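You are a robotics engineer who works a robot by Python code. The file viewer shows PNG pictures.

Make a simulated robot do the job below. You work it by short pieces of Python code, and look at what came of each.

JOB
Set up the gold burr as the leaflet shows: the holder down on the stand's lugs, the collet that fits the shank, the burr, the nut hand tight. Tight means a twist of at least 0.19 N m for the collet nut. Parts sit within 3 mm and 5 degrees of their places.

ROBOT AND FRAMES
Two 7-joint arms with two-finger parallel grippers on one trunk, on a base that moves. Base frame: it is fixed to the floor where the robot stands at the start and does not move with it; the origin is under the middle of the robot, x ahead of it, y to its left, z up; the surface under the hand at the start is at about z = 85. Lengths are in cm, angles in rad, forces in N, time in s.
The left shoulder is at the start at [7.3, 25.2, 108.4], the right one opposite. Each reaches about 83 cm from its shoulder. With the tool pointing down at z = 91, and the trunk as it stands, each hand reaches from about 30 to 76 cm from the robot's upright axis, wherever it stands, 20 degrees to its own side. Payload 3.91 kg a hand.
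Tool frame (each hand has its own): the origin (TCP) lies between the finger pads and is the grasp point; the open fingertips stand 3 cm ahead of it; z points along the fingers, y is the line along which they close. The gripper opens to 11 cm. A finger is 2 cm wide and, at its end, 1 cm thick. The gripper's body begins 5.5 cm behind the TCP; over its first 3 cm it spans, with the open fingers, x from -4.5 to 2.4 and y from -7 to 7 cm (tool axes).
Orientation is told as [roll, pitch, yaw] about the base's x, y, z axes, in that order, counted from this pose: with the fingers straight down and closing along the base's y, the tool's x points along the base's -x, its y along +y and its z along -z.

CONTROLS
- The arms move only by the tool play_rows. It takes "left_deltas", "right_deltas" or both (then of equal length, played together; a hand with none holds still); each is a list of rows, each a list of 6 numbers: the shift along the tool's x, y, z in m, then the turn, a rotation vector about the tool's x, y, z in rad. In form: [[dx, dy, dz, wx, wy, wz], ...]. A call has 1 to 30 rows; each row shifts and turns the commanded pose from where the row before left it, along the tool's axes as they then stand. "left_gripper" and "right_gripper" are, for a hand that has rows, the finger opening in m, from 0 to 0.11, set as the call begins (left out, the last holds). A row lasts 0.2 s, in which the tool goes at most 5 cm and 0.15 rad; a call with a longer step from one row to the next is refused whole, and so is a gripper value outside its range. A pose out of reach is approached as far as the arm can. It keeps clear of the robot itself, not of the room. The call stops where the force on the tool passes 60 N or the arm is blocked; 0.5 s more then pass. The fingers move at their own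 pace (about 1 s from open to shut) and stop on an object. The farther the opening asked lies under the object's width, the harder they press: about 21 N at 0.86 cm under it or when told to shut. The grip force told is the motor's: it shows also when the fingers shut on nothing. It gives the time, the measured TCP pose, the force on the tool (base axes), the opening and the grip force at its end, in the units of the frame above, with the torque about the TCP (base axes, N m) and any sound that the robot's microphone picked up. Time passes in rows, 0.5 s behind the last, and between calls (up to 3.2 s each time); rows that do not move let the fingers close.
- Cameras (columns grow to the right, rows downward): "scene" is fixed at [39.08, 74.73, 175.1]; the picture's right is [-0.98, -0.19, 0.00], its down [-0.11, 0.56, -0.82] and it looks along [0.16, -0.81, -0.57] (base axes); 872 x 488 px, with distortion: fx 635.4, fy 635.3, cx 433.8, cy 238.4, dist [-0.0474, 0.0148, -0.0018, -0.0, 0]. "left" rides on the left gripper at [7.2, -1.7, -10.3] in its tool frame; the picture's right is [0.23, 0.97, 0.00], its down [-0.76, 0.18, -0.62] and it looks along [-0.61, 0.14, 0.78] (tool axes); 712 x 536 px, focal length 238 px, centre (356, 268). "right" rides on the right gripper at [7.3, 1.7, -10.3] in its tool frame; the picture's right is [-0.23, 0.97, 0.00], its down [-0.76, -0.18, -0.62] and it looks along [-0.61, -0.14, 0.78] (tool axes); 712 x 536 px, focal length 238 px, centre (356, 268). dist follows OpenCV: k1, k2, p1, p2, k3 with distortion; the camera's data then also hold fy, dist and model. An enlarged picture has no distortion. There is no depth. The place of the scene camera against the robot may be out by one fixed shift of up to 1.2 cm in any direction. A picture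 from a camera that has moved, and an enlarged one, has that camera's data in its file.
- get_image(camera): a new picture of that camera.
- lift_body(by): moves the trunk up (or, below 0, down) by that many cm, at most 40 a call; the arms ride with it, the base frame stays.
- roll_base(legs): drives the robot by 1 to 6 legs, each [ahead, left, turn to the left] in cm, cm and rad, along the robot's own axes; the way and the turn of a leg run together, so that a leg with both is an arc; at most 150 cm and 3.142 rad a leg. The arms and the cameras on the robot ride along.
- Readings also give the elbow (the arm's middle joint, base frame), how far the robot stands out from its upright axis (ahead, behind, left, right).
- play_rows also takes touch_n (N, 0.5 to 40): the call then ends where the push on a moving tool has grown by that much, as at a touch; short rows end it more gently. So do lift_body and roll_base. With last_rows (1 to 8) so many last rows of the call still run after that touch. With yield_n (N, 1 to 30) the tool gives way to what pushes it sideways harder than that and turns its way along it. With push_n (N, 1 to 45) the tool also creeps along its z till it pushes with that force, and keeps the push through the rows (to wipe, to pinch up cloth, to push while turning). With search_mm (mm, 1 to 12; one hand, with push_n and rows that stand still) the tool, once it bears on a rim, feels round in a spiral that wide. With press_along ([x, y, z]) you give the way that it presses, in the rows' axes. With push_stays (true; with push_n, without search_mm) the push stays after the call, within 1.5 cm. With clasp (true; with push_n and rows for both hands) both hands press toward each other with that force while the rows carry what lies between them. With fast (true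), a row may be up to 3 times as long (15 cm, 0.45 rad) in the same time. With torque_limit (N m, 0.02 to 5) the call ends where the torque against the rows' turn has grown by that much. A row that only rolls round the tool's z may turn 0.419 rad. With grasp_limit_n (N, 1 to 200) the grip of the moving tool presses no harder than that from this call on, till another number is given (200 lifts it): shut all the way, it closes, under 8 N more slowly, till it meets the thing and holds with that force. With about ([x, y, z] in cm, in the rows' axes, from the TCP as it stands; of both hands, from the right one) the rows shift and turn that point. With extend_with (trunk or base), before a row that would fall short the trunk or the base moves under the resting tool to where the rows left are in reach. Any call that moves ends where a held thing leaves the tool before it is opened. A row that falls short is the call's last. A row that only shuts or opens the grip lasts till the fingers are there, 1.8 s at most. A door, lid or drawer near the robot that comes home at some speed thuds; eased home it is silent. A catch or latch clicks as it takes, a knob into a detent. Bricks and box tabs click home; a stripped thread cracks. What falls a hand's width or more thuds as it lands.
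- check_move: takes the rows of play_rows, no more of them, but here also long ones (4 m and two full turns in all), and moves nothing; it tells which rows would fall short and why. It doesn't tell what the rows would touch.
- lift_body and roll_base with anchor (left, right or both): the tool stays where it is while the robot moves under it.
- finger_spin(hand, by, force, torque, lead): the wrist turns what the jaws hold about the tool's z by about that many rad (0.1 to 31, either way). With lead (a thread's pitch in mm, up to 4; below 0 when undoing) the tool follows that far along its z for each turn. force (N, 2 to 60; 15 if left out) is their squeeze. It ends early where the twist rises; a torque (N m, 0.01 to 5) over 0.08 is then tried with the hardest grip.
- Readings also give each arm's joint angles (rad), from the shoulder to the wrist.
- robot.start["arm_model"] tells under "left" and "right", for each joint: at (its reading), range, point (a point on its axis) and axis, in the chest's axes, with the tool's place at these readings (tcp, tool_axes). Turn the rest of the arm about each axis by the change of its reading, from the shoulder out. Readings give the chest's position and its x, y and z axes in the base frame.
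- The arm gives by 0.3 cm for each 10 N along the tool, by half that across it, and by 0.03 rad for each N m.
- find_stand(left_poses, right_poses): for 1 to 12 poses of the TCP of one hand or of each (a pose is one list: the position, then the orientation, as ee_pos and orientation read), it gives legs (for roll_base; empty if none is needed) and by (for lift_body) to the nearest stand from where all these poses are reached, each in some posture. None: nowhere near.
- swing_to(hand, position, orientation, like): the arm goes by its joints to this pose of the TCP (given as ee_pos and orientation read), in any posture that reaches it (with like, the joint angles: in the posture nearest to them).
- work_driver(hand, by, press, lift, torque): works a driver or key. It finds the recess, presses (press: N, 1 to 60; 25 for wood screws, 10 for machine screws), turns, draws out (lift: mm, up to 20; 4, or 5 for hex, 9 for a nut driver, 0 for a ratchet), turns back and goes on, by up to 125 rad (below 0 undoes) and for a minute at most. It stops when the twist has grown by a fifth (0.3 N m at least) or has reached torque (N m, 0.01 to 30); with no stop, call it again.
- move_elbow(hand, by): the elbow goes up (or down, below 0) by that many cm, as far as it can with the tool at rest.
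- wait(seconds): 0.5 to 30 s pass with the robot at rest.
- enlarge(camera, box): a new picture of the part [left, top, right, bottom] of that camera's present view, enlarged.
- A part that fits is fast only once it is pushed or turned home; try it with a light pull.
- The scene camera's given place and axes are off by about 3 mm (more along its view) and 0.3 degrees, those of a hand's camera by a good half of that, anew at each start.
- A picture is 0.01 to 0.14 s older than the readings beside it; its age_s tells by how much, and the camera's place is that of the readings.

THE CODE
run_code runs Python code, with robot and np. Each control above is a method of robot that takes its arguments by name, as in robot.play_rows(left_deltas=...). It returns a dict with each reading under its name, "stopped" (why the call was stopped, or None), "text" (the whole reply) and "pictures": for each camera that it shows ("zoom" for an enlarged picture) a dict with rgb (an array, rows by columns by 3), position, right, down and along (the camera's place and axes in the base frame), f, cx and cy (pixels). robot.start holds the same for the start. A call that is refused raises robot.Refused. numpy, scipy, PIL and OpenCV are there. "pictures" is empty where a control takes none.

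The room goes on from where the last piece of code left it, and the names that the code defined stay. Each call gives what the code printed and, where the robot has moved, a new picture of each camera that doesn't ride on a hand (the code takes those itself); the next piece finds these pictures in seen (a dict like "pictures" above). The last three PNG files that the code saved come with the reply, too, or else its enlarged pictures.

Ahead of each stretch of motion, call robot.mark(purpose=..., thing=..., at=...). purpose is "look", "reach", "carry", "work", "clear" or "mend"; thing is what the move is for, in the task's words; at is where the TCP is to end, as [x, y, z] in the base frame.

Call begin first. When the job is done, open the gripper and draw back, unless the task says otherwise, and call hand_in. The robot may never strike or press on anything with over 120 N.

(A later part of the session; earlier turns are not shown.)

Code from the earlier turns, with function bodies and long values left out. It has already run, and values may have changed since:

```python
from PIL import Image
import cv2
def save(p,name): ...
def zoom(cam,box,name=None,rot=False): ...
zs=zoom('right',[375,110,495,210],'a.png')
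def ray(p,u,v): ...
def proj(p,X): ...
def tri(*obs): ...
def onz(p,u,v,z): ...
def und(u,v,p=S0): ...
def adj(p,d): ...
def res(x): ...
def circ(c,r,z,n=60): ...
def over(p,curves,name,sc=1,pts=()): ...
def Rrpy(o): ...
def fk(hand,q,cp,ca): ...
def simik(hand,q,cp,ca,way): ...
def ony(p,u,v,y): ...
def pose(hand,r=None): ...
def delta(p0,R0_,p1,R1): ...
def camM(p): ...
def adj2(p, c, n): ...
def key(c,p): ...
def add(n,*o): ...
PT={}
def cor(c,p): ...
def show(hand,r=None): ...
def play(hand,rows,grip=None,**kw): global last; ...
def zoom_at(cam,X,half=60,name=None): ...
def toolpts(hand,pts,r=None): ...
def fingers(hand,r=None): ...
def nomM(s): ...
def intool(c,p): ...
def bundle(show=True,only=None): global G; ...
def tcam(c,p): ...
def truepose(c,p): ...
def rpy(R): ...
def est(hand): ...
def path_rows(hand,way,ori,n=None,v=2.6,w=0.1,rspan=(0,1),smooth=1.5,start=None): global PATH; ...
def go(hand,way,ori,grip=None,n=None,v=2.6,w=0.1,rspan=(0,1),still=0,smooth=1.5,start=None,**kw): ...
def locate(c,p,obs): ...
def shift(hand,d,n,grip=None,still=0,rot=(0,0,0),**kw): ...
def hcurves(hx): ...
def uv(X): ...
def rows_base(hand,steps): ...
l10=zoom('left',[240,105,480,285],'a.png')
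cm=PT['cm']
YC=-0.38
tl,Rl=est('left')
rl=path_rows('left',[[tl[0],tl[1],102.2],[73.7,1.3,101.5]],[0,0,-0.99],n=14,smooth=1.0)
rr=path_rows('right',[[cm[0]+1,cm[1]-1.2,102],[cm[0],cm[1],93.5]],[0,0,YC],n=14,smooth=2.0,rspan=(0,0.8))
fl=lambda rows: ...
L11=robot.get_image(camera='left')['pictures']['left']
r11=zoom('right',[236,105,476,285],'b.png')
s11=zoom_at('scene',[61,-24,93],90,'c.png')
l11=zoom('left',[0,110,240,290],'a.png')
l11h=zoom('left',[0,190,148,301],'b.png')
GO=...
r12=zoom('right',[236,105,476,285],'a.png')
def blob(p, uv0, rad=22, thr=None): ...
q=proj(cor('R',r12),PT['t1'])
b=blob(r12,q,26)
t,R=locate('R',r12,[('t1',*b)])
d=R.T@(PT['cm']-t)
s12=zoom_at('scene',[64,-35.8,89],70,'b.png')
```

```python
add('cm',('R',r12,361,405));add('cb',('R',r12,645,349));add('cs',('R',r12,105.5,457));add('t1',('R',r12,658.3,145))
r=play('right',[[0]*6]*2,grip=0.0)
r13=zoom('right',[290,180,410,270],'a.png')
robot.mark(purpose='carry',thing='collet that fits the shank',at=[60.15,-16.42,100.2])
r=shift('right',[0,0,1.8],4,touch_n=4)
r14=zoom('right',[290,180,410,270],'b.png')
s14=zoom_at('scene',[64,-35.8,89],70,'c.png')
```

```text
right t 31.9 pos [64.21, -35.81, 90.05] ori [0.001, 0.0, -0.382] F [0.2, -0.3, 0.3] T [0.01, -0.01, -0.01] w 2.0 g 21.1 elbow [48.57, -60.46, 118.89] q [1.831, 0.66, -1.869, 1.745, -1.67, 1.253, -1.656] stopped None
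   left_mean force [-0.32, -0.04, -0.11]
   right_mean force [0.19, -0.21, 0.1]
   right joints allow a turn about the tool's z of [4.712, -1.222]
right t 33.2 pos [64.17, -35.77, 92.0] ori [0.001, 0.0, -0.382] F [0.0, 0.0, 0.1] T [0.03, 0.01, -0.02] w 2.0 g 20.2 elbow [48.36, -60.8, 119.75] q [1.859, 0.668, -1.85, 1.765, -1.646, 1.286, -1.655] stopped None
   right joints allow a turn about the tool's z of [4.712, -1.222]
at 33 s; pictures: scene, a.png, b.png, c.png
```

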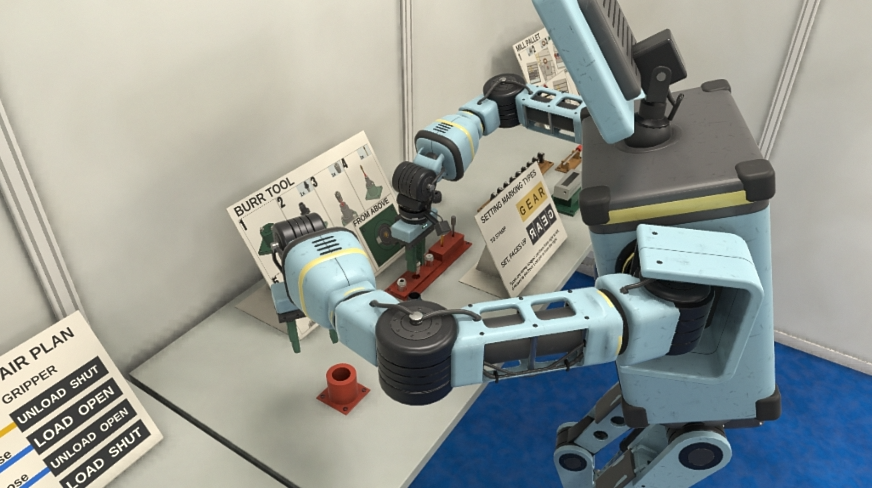

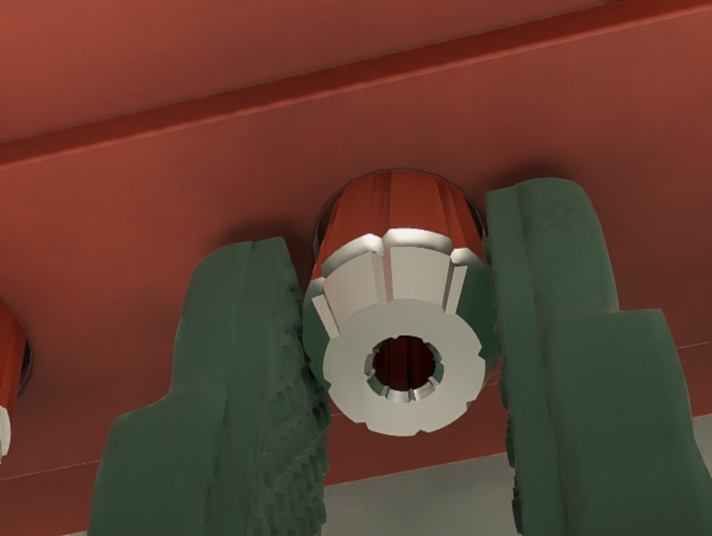

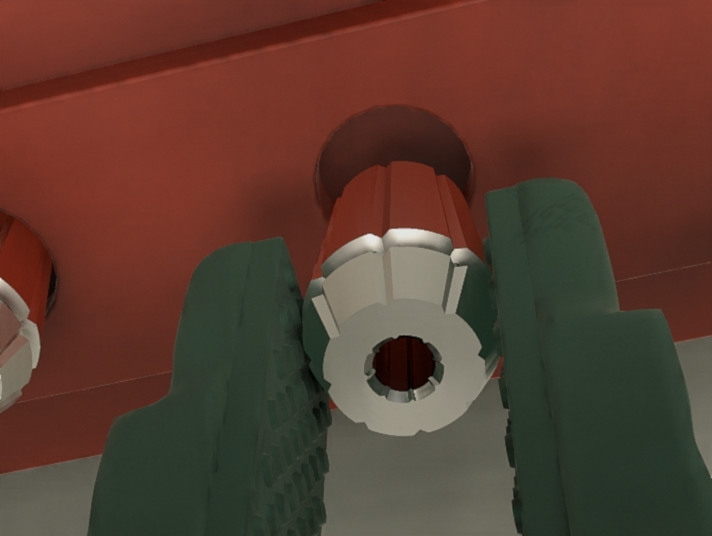

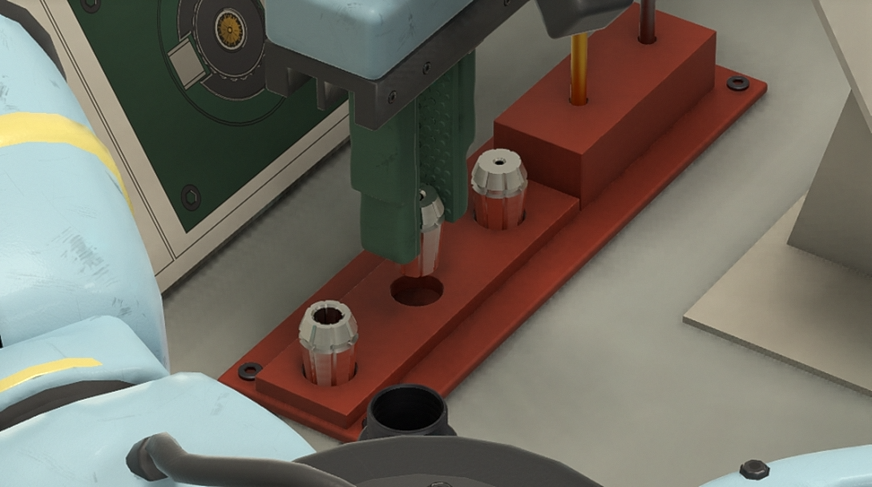

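```python
add('H',('L',l10,351,486),('L',l11h,258,293),('S',s11,404,273),('S',s12,407,409))
add('s1',('L',l10,123.5,193.5));add('s2',('L',l10,487.5,31));add('s3',('L',l10,552,313))
bundle(False,['cm','H','s1','s3','lA','lB'])
SC=((PT['lA']+PT['lB'])/2+(PT['s1']+PT['s3'])/2)/2;print('stand',SC)
t,R=truepose('R',r12);d=R.T@(PT['cm']-t);ct=onz(tcam('R',r14),404,366,d[2]);print(d,ct)
H=PT['H'];Hc=np.r_[(H[:2]+SC[:2])/2,H[2]]
Rg=Rrpy([0,0,YC]);T=Hc-Rg@np.r_[ct[:2],0];print(T)
t,R=est('right')
rows=path_rows('right',[[t[0]-0.8,t[1]+4,100.5],[T[0]+0.5,T[1]-2.5,103.8],[T[0],T[1],103.4],[T[0],T[1],102.3]],[0,0,YC],n=13,smooth=1.0,start=(t,R));print(PATH)
print(robot.check_move(right_deltas=fl(rows))['text'])
robot.mark(purpose='carry',thing='collet that fits the shank',at=[float(T[0]),float(T[1]),100.1])
r=play('right',rows)
r15=zoom('right',[236,105,476,285],'a.png')
l15=zoom('left',[0,190,148,301],'b.png')
s15=zoom_at('scene',[60.1,-16.4,98.5],70,'c.png')
t,R=est('right');print(t,rpy(R),proj(cor('R',r15),[PT['s1'],PT['s2'],PT['s3']]))
```

```text
cost 53.0581684434296 dof 184 G [ 2.291 -6.426  2.522  4.598  0.949  2.933  0.085]
L [-0.137 -0.123  0.25 ] [-1.12  -1.344 -1.779] sd [0.017 0.047 0.084]
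R [-0.148 -0.007 -0.196] [-2.221  1.363  0.161] sd [0.018 0.048 0.086]
S [ 0.031  0.52  -0.566] [ 0.67  3.4  -5.91] sd [0.205 0.206 0.218]
s1 [ 54.645 -19.693  86.392] [0.04  0.033 0.105] 1.0
s3 [ 65.685 -13.148  86.43 ] [0.043 0.029 0.104] 1.2
lA [ 59.163 -18.719  92.484] [0.042 0.032 0.102] 3.8
lB [ 61.085 -14.092  92.47 ] [0.04  0.028 0.1  ] 0.9
cm [ 64.186 -35.854  88.702] [0.044 0.035 0.102] 0.6
H [ 60.126 -16.39   97.035] [0.041 0.04  0.099] 0.4
stand [ 60.144 -16.413  89.444]
[ 0.062 -0.006  1.454] [0.04 0.01 1.45]
[ 60.168 -16.426  97.035]
[[ 64.193 -35.844  92.014]
 [ 64.114 -35.449  92.853]
 [ 63.987 -34.815  94.198]
 [ 63.822 -33.985  95.958]
 [ 63.625 -33.004  98.039]
 [ 63.37  -31.746 100.138]
 [ 62.882 -29.421 101.118]
 [ 62.328 -26.793 101.79 ]
 [ 61.784 -24.213 102.449]
 [ 61.27  -21.778 103.071]
 [ 60.809 -19.583 103.574]
 [ 60.434 -17.75  103.548]
 [ 60.229 -16.729 102.966]
 [ 60.168 -16.426 102.3  ]]
every row is in reach
right t 36.3 pos [60.13, -16.51, 102.24] ori [0.001, 0.001, -0.375] F [-0.4, -1.4, -0.7] T [0.0, 0.0, 0.02] w 2.0 g 20.9 elbow [53.4, -46.31, 124.86] q [2.005, 0.208, -1.716, 1.677, -1.459, 1.442, -1.319] stopped None
   right joints allow a turn about the tool's z of [4.363, -1.571]
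[ 60.189 -16.539 102.42 ] [ 0.001  0.001 -0.374] [[187.663 103.626]
 [492.309  24.983]
 [512.559 260.948]]
at 36 s; pictures: scene, a.png, b.png, c.png
```

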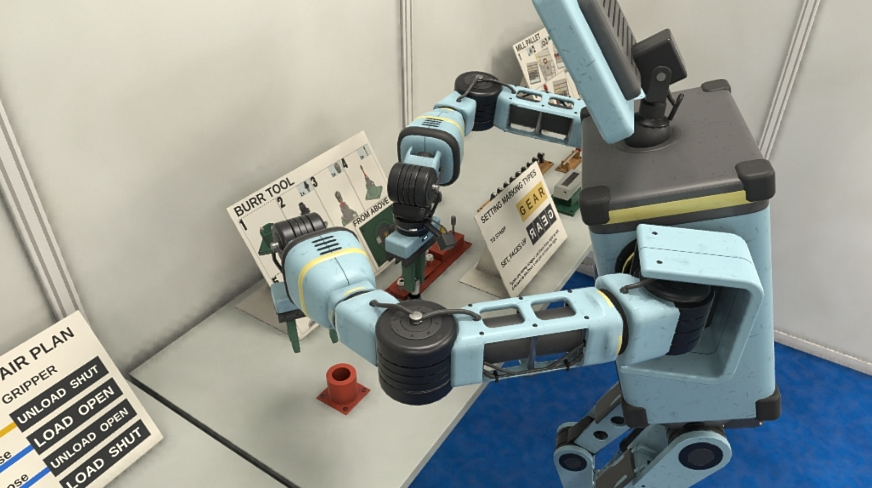

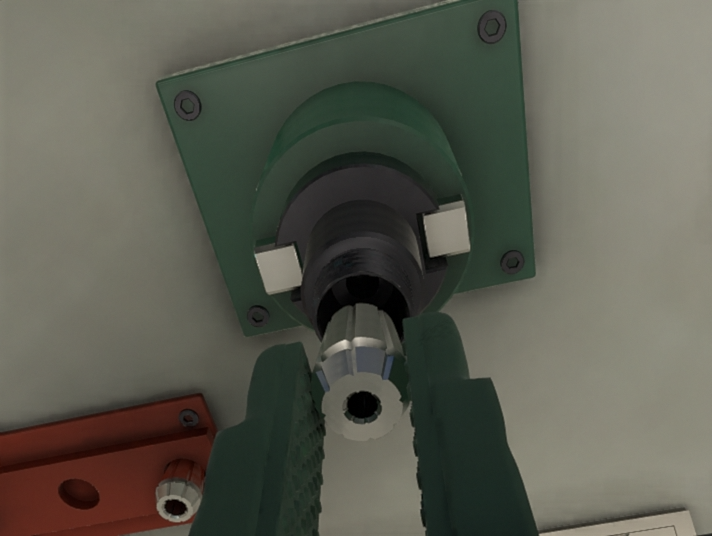

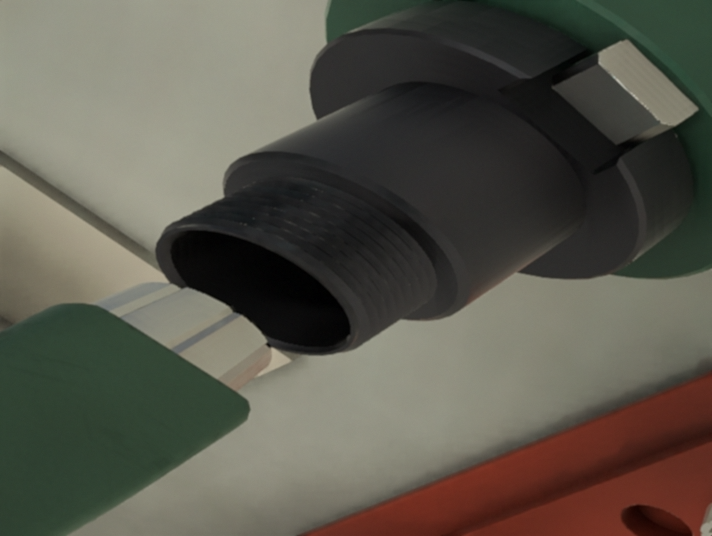

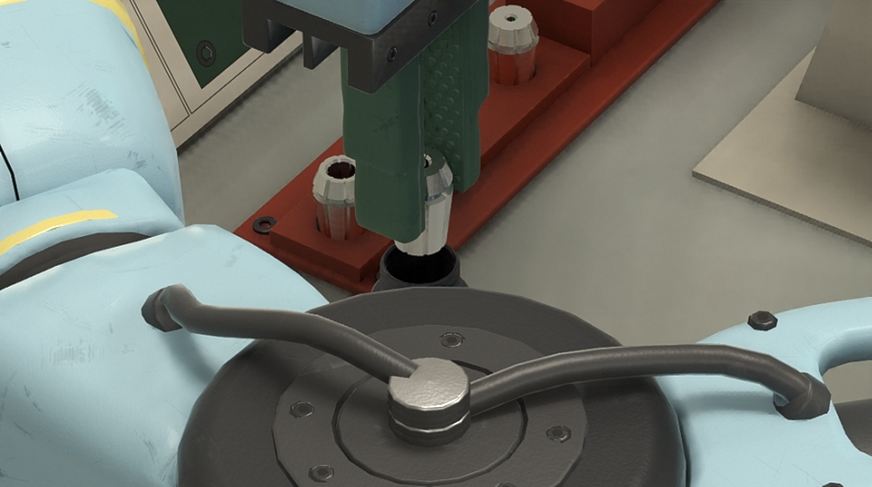

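```python
add('s1',('R',r15,187.5,105.5));add('s2',('R',r15,492,27));add('s3',('R',r15,512.5,262));add('t1',('R',r15,188.5,418));add('cb',('R',r15,175.5,507.5))
add('s4',('R',r15,258,316),('R',zs,132,391))
bundle(False,['H','s1','s2','s3','s4'])
SC=(PT['s1']+PT['s2']+PT['s3']+PT['s4'])/4;H=PT['H'];Hc=np.r_[(H[:2]+SC[:2])/2,H[2]];print(SC,Hc)
t,R=truepose('R',r15);print(t,rpy(R),'holder in tool',R.T@(Hc-t),ct)
def ccurves(c): return [circ(c,0.78,c[2]),circ(c,1.05,c[2]+0.7),circ(c,0.75,c[2]+3.15)]
cs=[c@R.T+t for c in ccurves(ct)]+[circ(Hc,1.05,Hc[2]),circ(Hc,1.6,Hc[2]-1.6),fingers('right',{'right_ee_pos':t,'right_orientation':rpy(R),'right_width':2.0})]
over(cor('R',r15),cs[:-1],'a.png',1.5);over(cor('L',l15),cs,'b.png',1.5);over(cor('S',s15),cs,'c.png',3);Image.open('c.png').crop((900,400,1600,950)).save('c.png')
```

```text
cost 54.544071434868975 dof 195 G [ 2.289 -6.426  2.526  4.605  0.949  2.933  0.087]
L [-0.14  -0.125  0.242] [-1.321 -1.241 -1.825] sd [0.017 0.047 0.083]
R [-0.145 -0.008 -0.205] [-2.278  1.156  0.251] sd [0.018 0.048 0.085]
S [ 0.037  0.516 -0.575] [ 0.67   3.348 -5.864] sd [0.204 0.206 0.217]
s1 [ 54.647 -19.7    86.395] [0.039 0.032 0.105] 1.0
s2 [ 58.459 -10.235  86.426] [0.039 0.026 0.101] 0.9
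s3 [ 65.689 -13.151  86.431] [0.042 0.028 0.103] 1.2
lA [ 59.165 -18.72   92.489] [0.041 0.032 0.101] 3.8
H [ 60.128 -16.394  97.037] [0.04  0.039 0.098] 0.4
s4 [ 61.877 -22.616  86.424] [0.061 0.038 0.155] 0.1
[ 60.168 -16.426  86.419] [ 60.148 -16.41   97.037]
[ 60.156 -16.523 102.434] [ 0.001  0.001 -0.375] holder in tool [0.042 0.097 5.397] [0.04 0.01 1.45]
at 36 s; pictures: a.png, b.png, c.png
```

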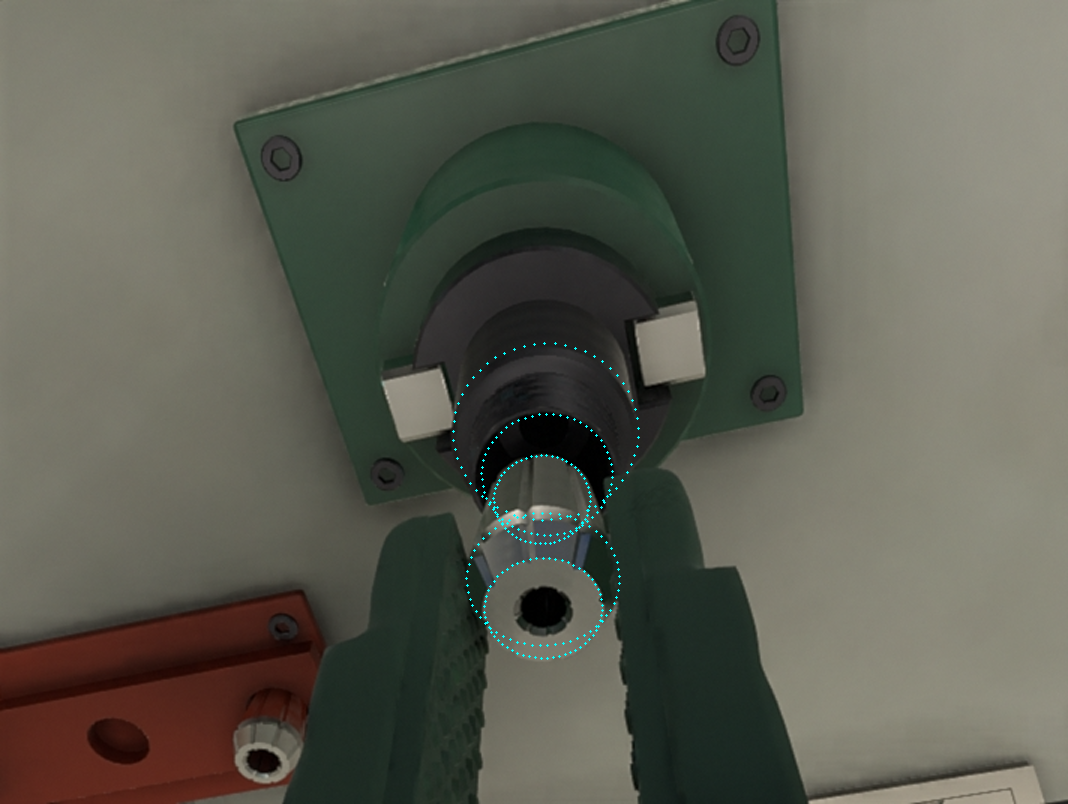

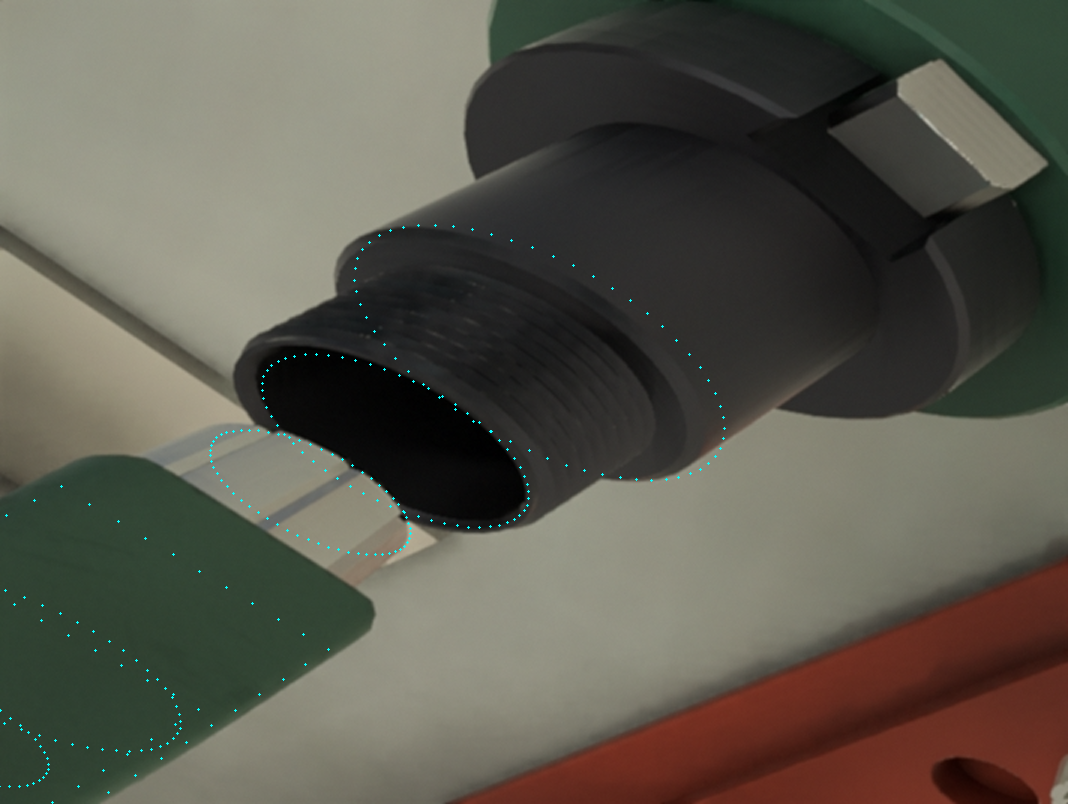

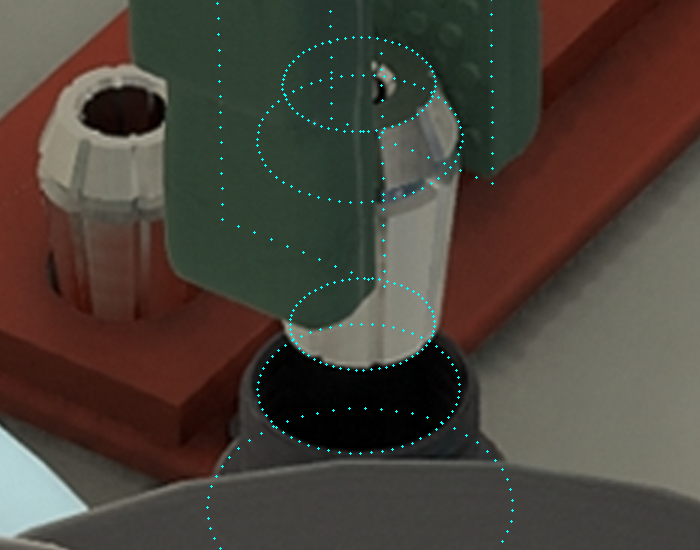

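```python
rows=[[0,0.0004,0.0045,0,0,0]]*2+[[0,0,0.004,0,0,0]]*2+[[0,0,0.002,0,0,0]]*2+[[0,0,0.001,0,0,0]]*2
r=play('right',rows,touch_n=3)
r16=zoom('right',[236,105,476,285],'a.png')
l16=zoom('left',[0,190,148,301],'b.png')
t,R=est('right');print(t,rpy(R),proj(cor('R',r16),[PT['s1'],PT['s2'],PT['s3']]))
```

```text
right t 38.1 pos [60.01, -16.48, 99.92] ori [0.001, 0.001, -0.375] F [-0.4, -1.0, -0.7] T [0.01, -0.03, 0.01] w 2.0 g 21.6 elbow [53.34, -46.54, 123.67] q [1.969, 0.202, -1.74, 1.674, -1.499, 1.412, -1.314] stopped None
   right joints allow a turn about the tool's z of [4.363, -1.571]
[ 60.104 -16.503 100.034] [-0.    -0.001 -0.374] [[174.681 121.961]
 [505.619  37.735]
 [524.751 288.222]]
at 38 s; pictures: scene, a.png, b.png
```

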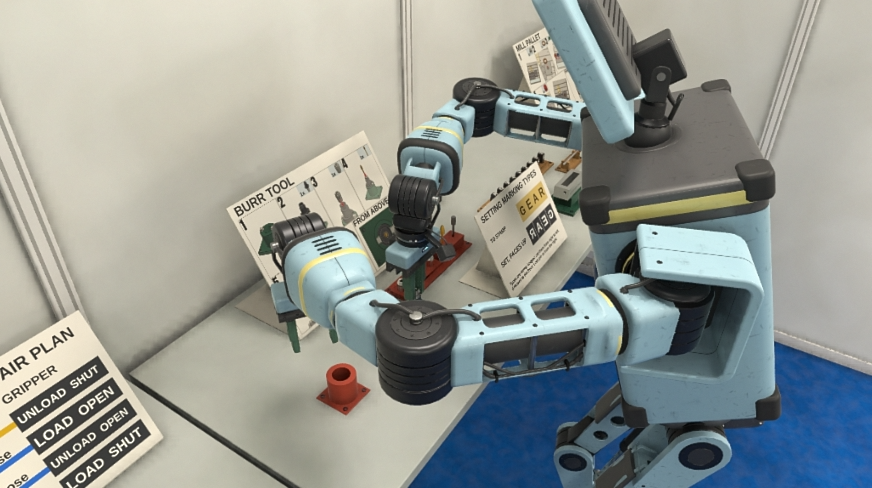

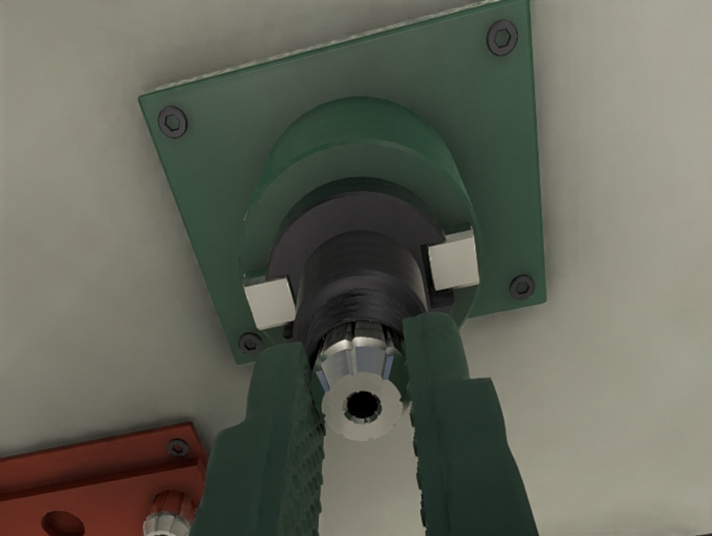

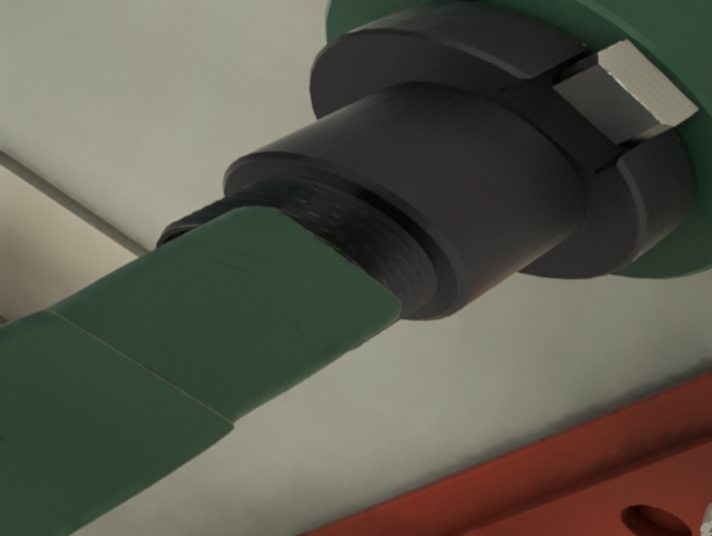

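```python
robot.mark(purpose='clear',thing='collet that fits the shank',at=[60.1,-16.45,103])
r=play('right',[[0]*6],grip=0.033)
r17=zoom('right',[236,105,476,285],'a.png')
r17c=zoom('right',[300,180,420,270],'c.png')
l17=zoom('left',[0,190,148,301],'b.png')
```

```text
right t 38.7 pos [59.99, -16.46, 99.92] ori [0.001, 0.001, -0.375] F [-0.3, -0.1, 0.6] T [0.03, -0.01, 0.06] w 3.28 g 0.0 elbow [53.34, -46.54, 123.67] q [1.969, 0.202, -1.74, 1.674, -1.499, 1.412, -1.312] stopped None
   left_mean force [0.03, -0.05, -0.18]
   right_mean force [-0.16, 0.18, -0.25]
   right joints allow a turn about the tool's z of [4.363, -1.571]
at 39 s; pictures: scene, a.png, c.png, b.png
```

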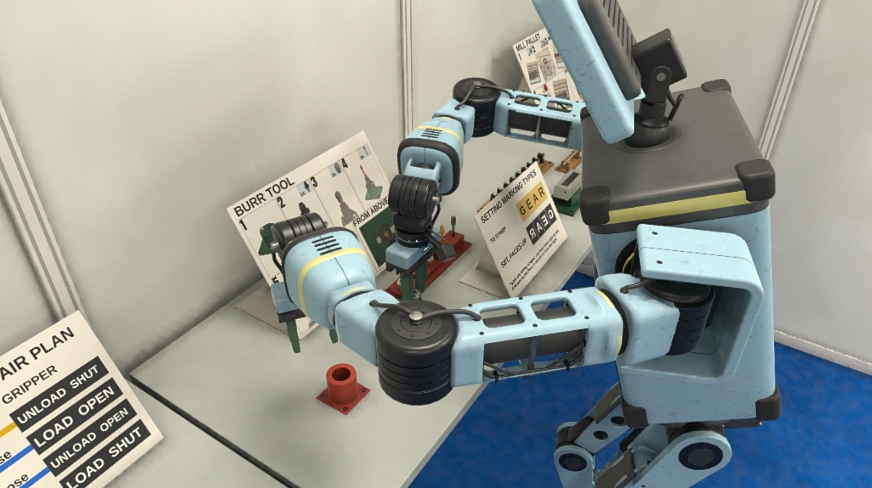

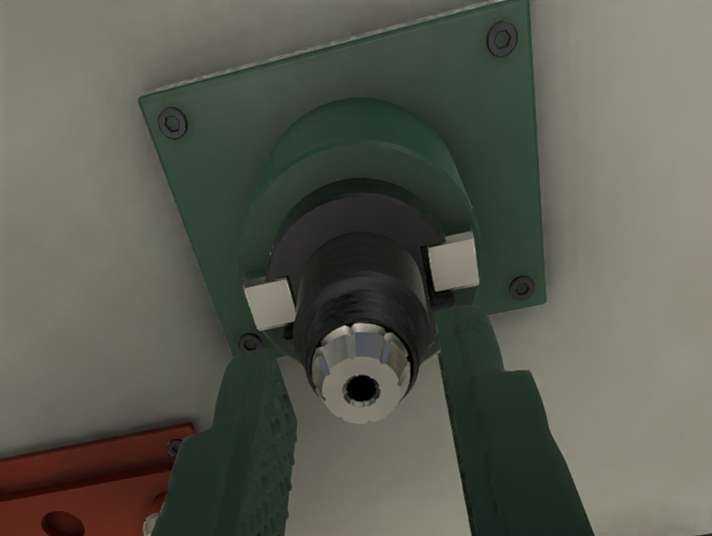

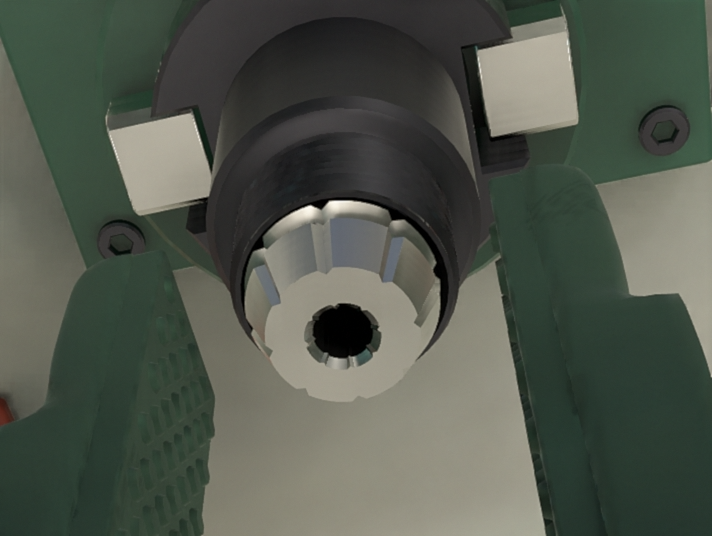

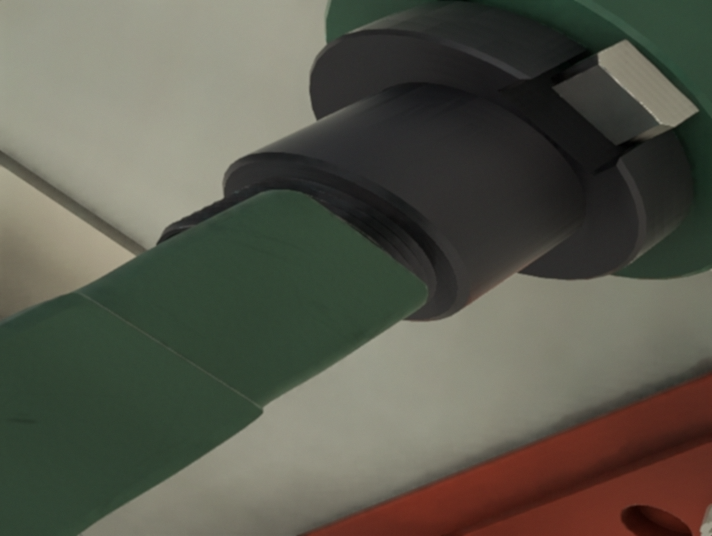

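```python
add('s1',('R',r17,172.5,123));add('s2',('R',r17,502.5,39));add('s3',('R',r17,522,288),('R',r17c,664.5,131));add('s4',('R',r17c,121,242))
bundle(False,['gt','gh']);t,R=truepose('R',r17);print(t)
gt=PT['gt'];YB=-1.15
rows=path_rows('right',[[t[0],t[1],103.6],[gt[0]+0.8,gt[1]+2,102.6],[gt[0],gt[1],100.5],[gt[0],gt[1],97.6]],[0,0,YB],n=16,smooth=1.0,rspan=(0.12,0.8),start=(t,R));print(PATH)
print(robot.check_move(right_deltas=fl(rows))['text'])
robot.mark(purpose='reach',thing='gold burr',at=[float(gt[0]),float(gt[1]),94.2])
r=play('right',rows)
r18=zoom('right',[236,105,476,285],'a.png')
l18=zoom('left',[0,190,148,301],'b.png')
s18=zoom_at('scene',[60.1,-36,95],75,'c.png')
t,R=est('right');print(t,rpy(R),proj(cor('R',r18),[PT['gt'],PT['yt'],PT['t3'],PT['cs']]))
```

```text
cost 56.035365590849054 dof 205 G [ 2.284 -6.428  2.531  4.614  0.95   2.935  0.09 ]
L [-0.142 -0.123  0.232] [-1.283 -1.209 -1.855] sd [0.017 0.047 0.083]
R [-0.144 -0.007 -0.216] [-2.33   1.289  0.252] sd [0.018 0.048 0.085]
S [ 0.05   0.503 -0.58 ] [ 0.628  3.307 -5.936] sd [0.204 0.205 0.217]
lA [ 59.157 -18.724  92.496] [0.041 0.032 0.1  ] 3.8
gt [ 60.1   -46.046  94.282] [0.045 0.044 0.102] 1.2
gh [ 60.099 -46.056  88.302] [0.056 0.07  0.13 ] 0.5
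[ 60.12  -16.441 100.063]
[[ 60.12  -16.441 100.063]
 [ 60.12  -16.443 101.048]
 [ 60.122 -16.52  102.487]
 [ 60.149 -17.477 103.469]
 [ 60.213 -19.737 103.481]
 [ 60.288 -22.393 103.384]
 [ 60.37  -25.278 103.28 ]
 [ 60.456 -28.315 103.17 ]
 [ 60.544 -31.428 103.057]
 [ 60.632 -34.54  102.944]
 [ 60.717 -37.577 102.834]
 [ 60.799 -40.462 102.73 ]
 [ 60.846 -43.086 102.57 ]
 [ 60.517 -44.967 101.573]
 [ 60.162 -45.891 100.035]
 [ 60.103 -46.039  98.583]
 [ 60.1   -46.046  97.6  ]]
every row is in reach
right t 42.3 pos [60.05, -46.04, 97.41] ori [-0.002, 0.001, -1.149] F [-0.3, -1.0, -0.3] T [0.0, -0.01, -0.03] w 3.28 g 0.0 elbow [40.48, -68.8, 122.88] q [1.995, 1.007, -1.866, 1.983, -1.59, 1.367, -1.03] stopped None
   right joints allow a turn about the tool's z of [4.014, -1.92]
[ 60.181 -45.875  97.434] [-0.001  0.004 -1.147] [[356.302 372.341]
 [251.045 505.551]
 [177.142 373.704]
 [480.965  88.162]]
at 42 s; pictures: scene, a.png, b.png, c.png
```

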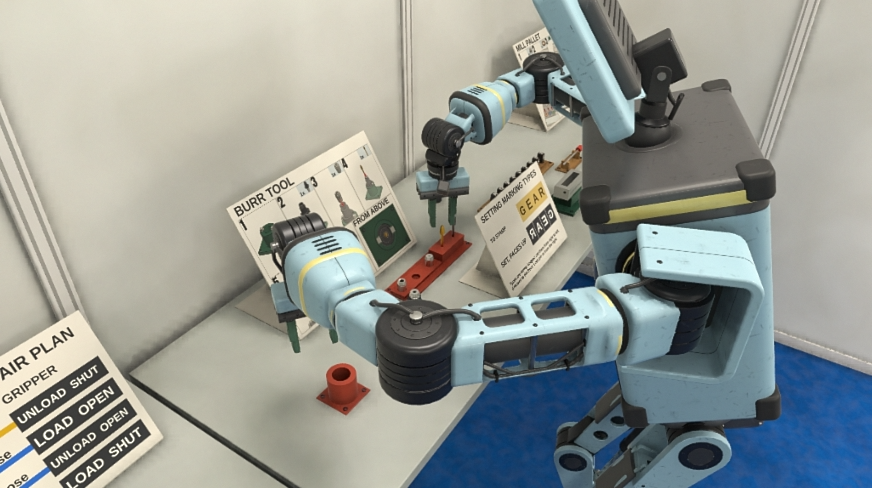

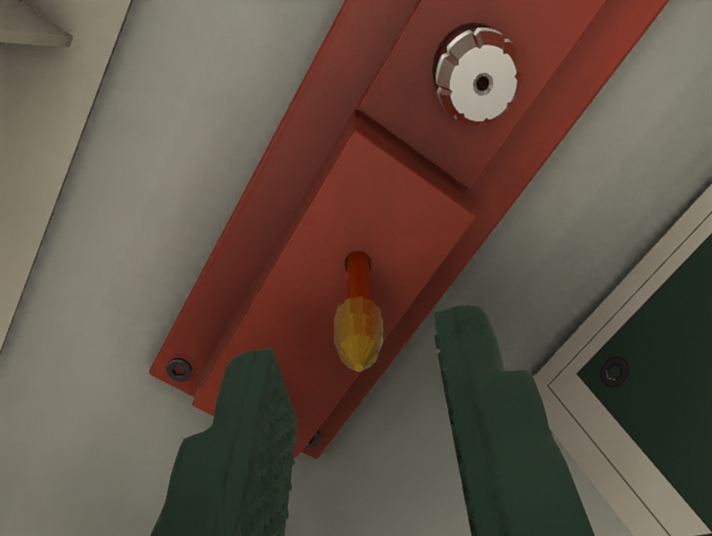

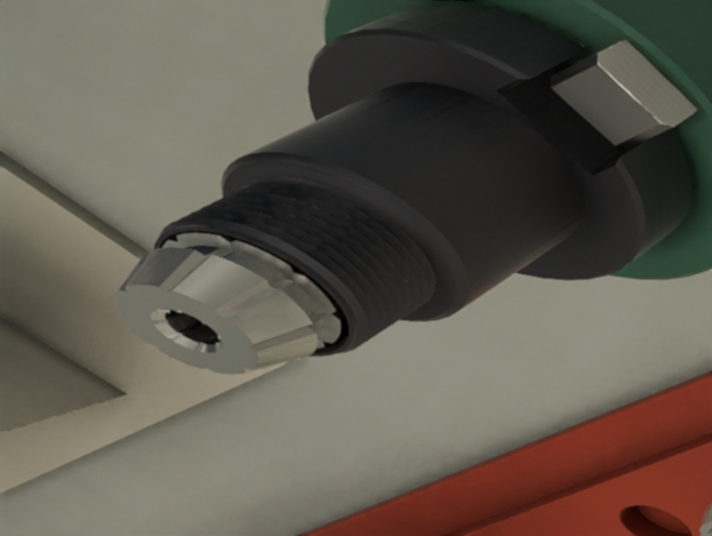

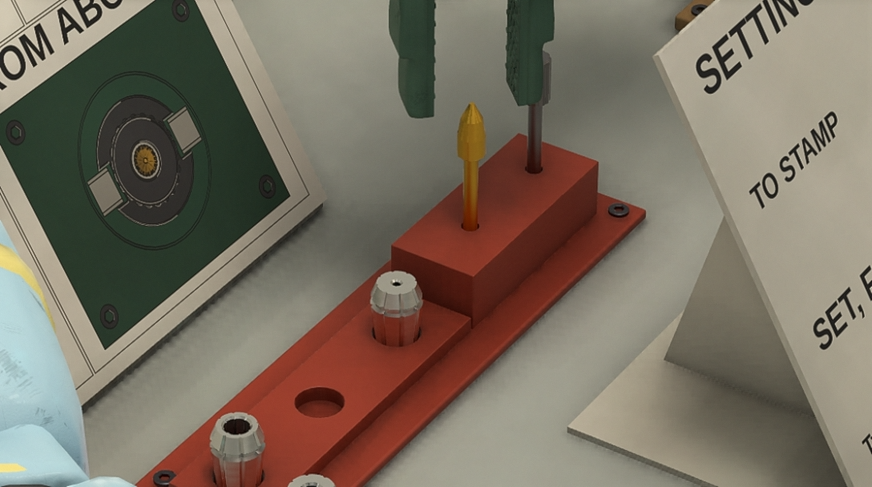

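```python
add('gt',('R',r18,359,368.5));add('t3',('R',r18,179.5,370));add('cs',('R',r18,483,83.5));add('gh',('R',r18,358,264))
l18w=zoom('left',[0,110,240,290],'c.png')
bundle(False,['gt','gh']);t,R=truepose('R',r18);print(t,rpy(R),R.T@(PT['gt']-t))
gt=PT['gt']
robot.mark(purpose='reach',thing='gold burr',at=[float(gt[0]),float(gt[1]),94.2])
r=go('right',[[gt[0],gt[1],94.25]],[0,0,YB],n=4,start=(t,R),grip=0.024)
r19=zoom('right',[236,105,476,285],'a.png')
s19=zoom_at('scene',[60.1,-46,92],72,'b.png')
t,R=est('right');print(t,rpy(R),proj(cor('R',r19),[PT['gt'],PT['t3'],PT['cs']]))
```

```text
cost 58.53466365027785 dof 213 G [ 2.281 -6.411  2.525  4.603  0.947  2.93   0.082]
L [-0.144 -0.128  0.262] [-1.386 -1.012 -1.925] sd [0.017 0.047 0.079]
R [-0.147 -0.014 -0.186] [-2.849  1.682  0.282] sd [0.017 0.047 0.08 ]
S [ 0.08   0.494 -0.535] [ 0.383  2.903 -5.798] sd [0.201 0.204 0.214]
lA [ 59.179 -18.722  92.472] [0.036 0.031 0.098] 3.8
gt [ 60.129 -46.038  94.252] [0.037 0.041 0.099] 1.2
gh [ 60.119 -46.022  88.295] [0.044 0.056 0.12 ] 0.5
[ 60.165 -45.937  97.468] [-0.001  0.003 -1.147] [-0.088 -0.071  3.216]
right t 43.5 pos [60.0, -46.05, 94.24] ori [0.001, 0.001, -1.158] F [0.7, -0.6, -0.7] T [0.02, -0.03, 0.0] w 2.37 g 0.1 elbow [40.62, -68.91, 121.55] q [1.93, 0.997, -1.885, 1.967, -1.649, 1.309, -1.012] stopped None
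   right joints allow a turn about the tool's z of [4.014, -1.92]
[ 59.963 -45.968  94.209] [ 0.     0.001 -1.157] [[370.427 456.456]
 [166.566 422.539]
 [513.386 110.524]]
at 44 s; pictures: scene, c.png, a.png, b.png
```

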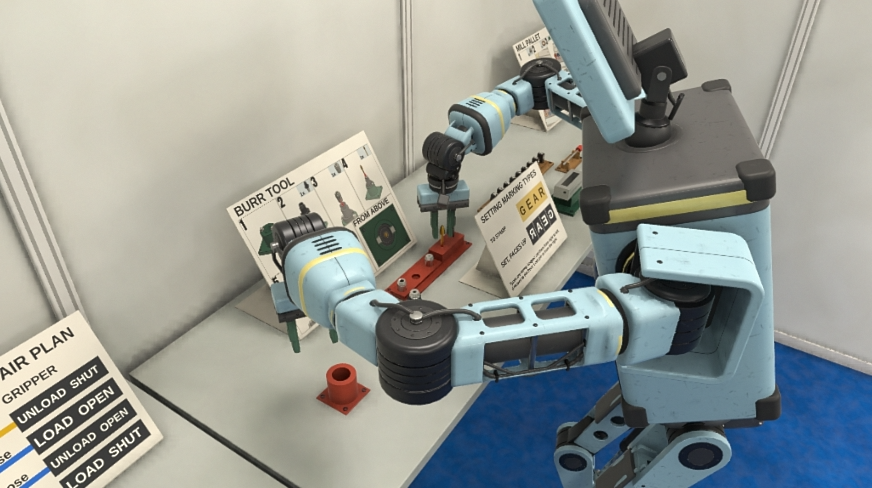

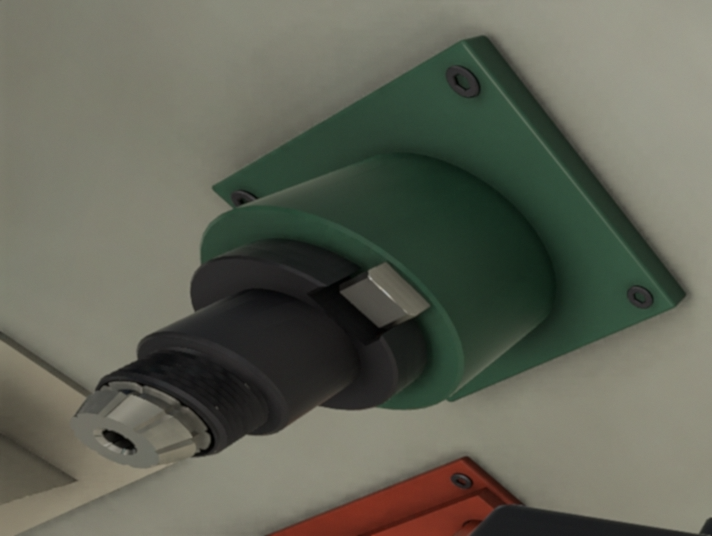

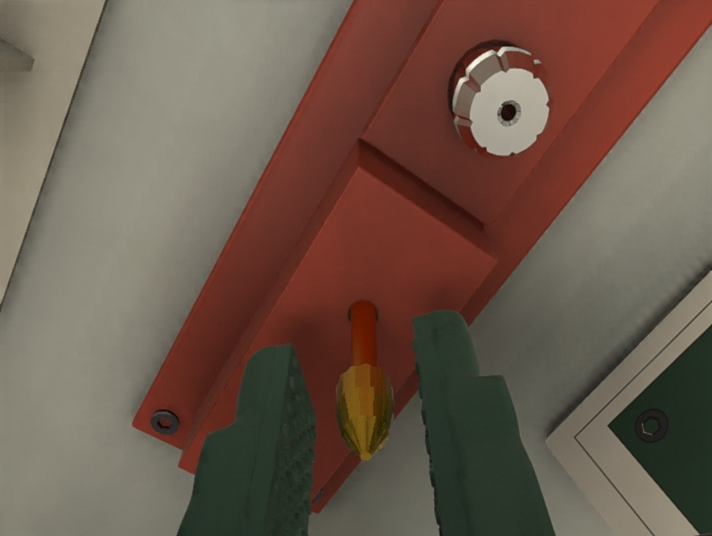

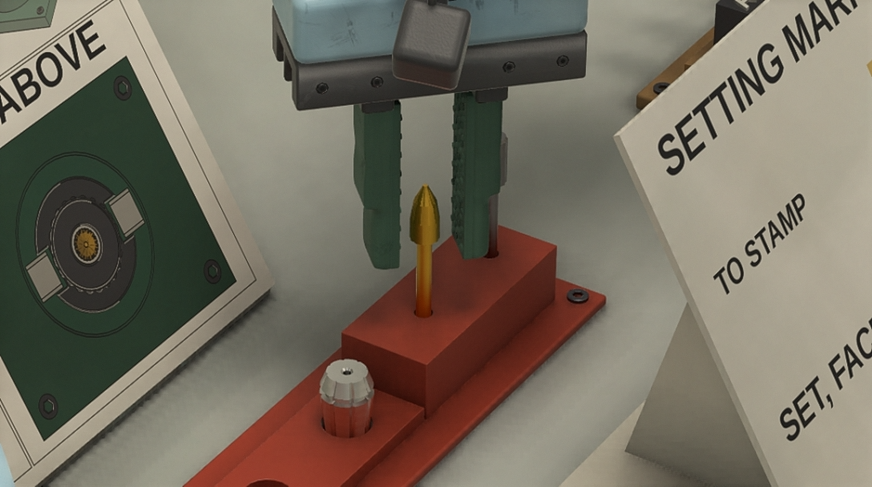

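```python
add('gt',('R',r19,366,456));add('t3',('R',r19,165.5,422));add('cs',('R',r19,509,112.5));add('gh',('R',r19,363.5,314))
add('s2',('L',l18w,463,81));add('s3',('L',l18w,640,296.5));add('t1',('L',l18w,461.5,481))
add('C',('L',l18,187,330),('R',r17c,343,335))
bundle(False,['gt','gh','C','H']);t,R=truepose('R',r19);bt=R.T@(PT['gt']-t);print(t,rpy(R),bt,R.T@(PT['gh']-t))
r=play('right',[[0,0.0004,0,0,0,0],[0]*6],grip=0.0)
r20=zoom('right',[300,165,420,255],'a.png')
robot.mark(purpose='carry',thing='gold burr',at=[60.15,-16.42,102.5])
r=shift('right',[0,0,3.6],8,touch_n=4)
r21=zoom('right',[290,160,430,265],'b.png')
s21=zoom_at('scene',[60.1,-46,93],72,'c.png')
```

```text
cost 61.39511020522873 dof 228 G [ 2.29  -6.429  2.532  4.616  0.951  2.934  0.091]
L [-0.145 -0.13   0.227] [-1.714 -0.856 -1.915] sd [0.017 0.047 0.076]
R [-0.148 -0.015 -0.222] [-2.941  1.633  0.31 ] sd [0.017 0.047 0.078]
S [ 0.117  0.458 -0.531] [ 0.169  2.814 -5.52 ] sd [0.198 0.202 0.21 ]
lA [ 59.156 -18.715  92.495] [0.034 0.031 0.095] 3.8
gt [ 60.103 -46.039  94.258] [0.033 0.04  0.095] 1.2
gh [ 60.098 -46.021  88.3  ] [0.038 0.052 0.116] 0.4
H [ 60.116 -16.389  97.044] [0.033 0.038 0.092] 0.4
C [ 60.079 -16.413  98.012] [0.033 0.032 0.091] 0.0
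[ 60.007 -45.941  94.247] [ 0.     0.001 -1.157] [-0.129  0.049 -0.012] [-0.118  0.051  5.946]
right t 44.3 pos [60.08, -45.96, 94.19] ori [-0.004, -0.006, -1.157] F [-0.5, 0.7, -0.7] T [0.02, 0.02, 0.01] w 1.09 g 21.2 elbow [41.0, -68.65, 121.42] q [1.93, 0.99, -1.887, 1.965, -1.653, 1.314, -1.007] stopped None
   right joints allow a turn about the tool's z of [4.014, -1.92]
right t 46.4 pos [60.14, -46.12, 97.86] ori [-0.003, -0.007, -1.158] F [0.6, -0.9, 0.0] T [-0.01, 0.01, -0.03] w 1.09 g 20.9 elbow [40.38, -69.06, 122.39] q [1.988, 1.011, -1.841, 1.984, -1.593, 1.389, -1.019] stopped None
   right joints allow a turn about the tool's z of [4.014, -1.92]
at 46 s; pictures: scene, a.png, b.png, c.png
```

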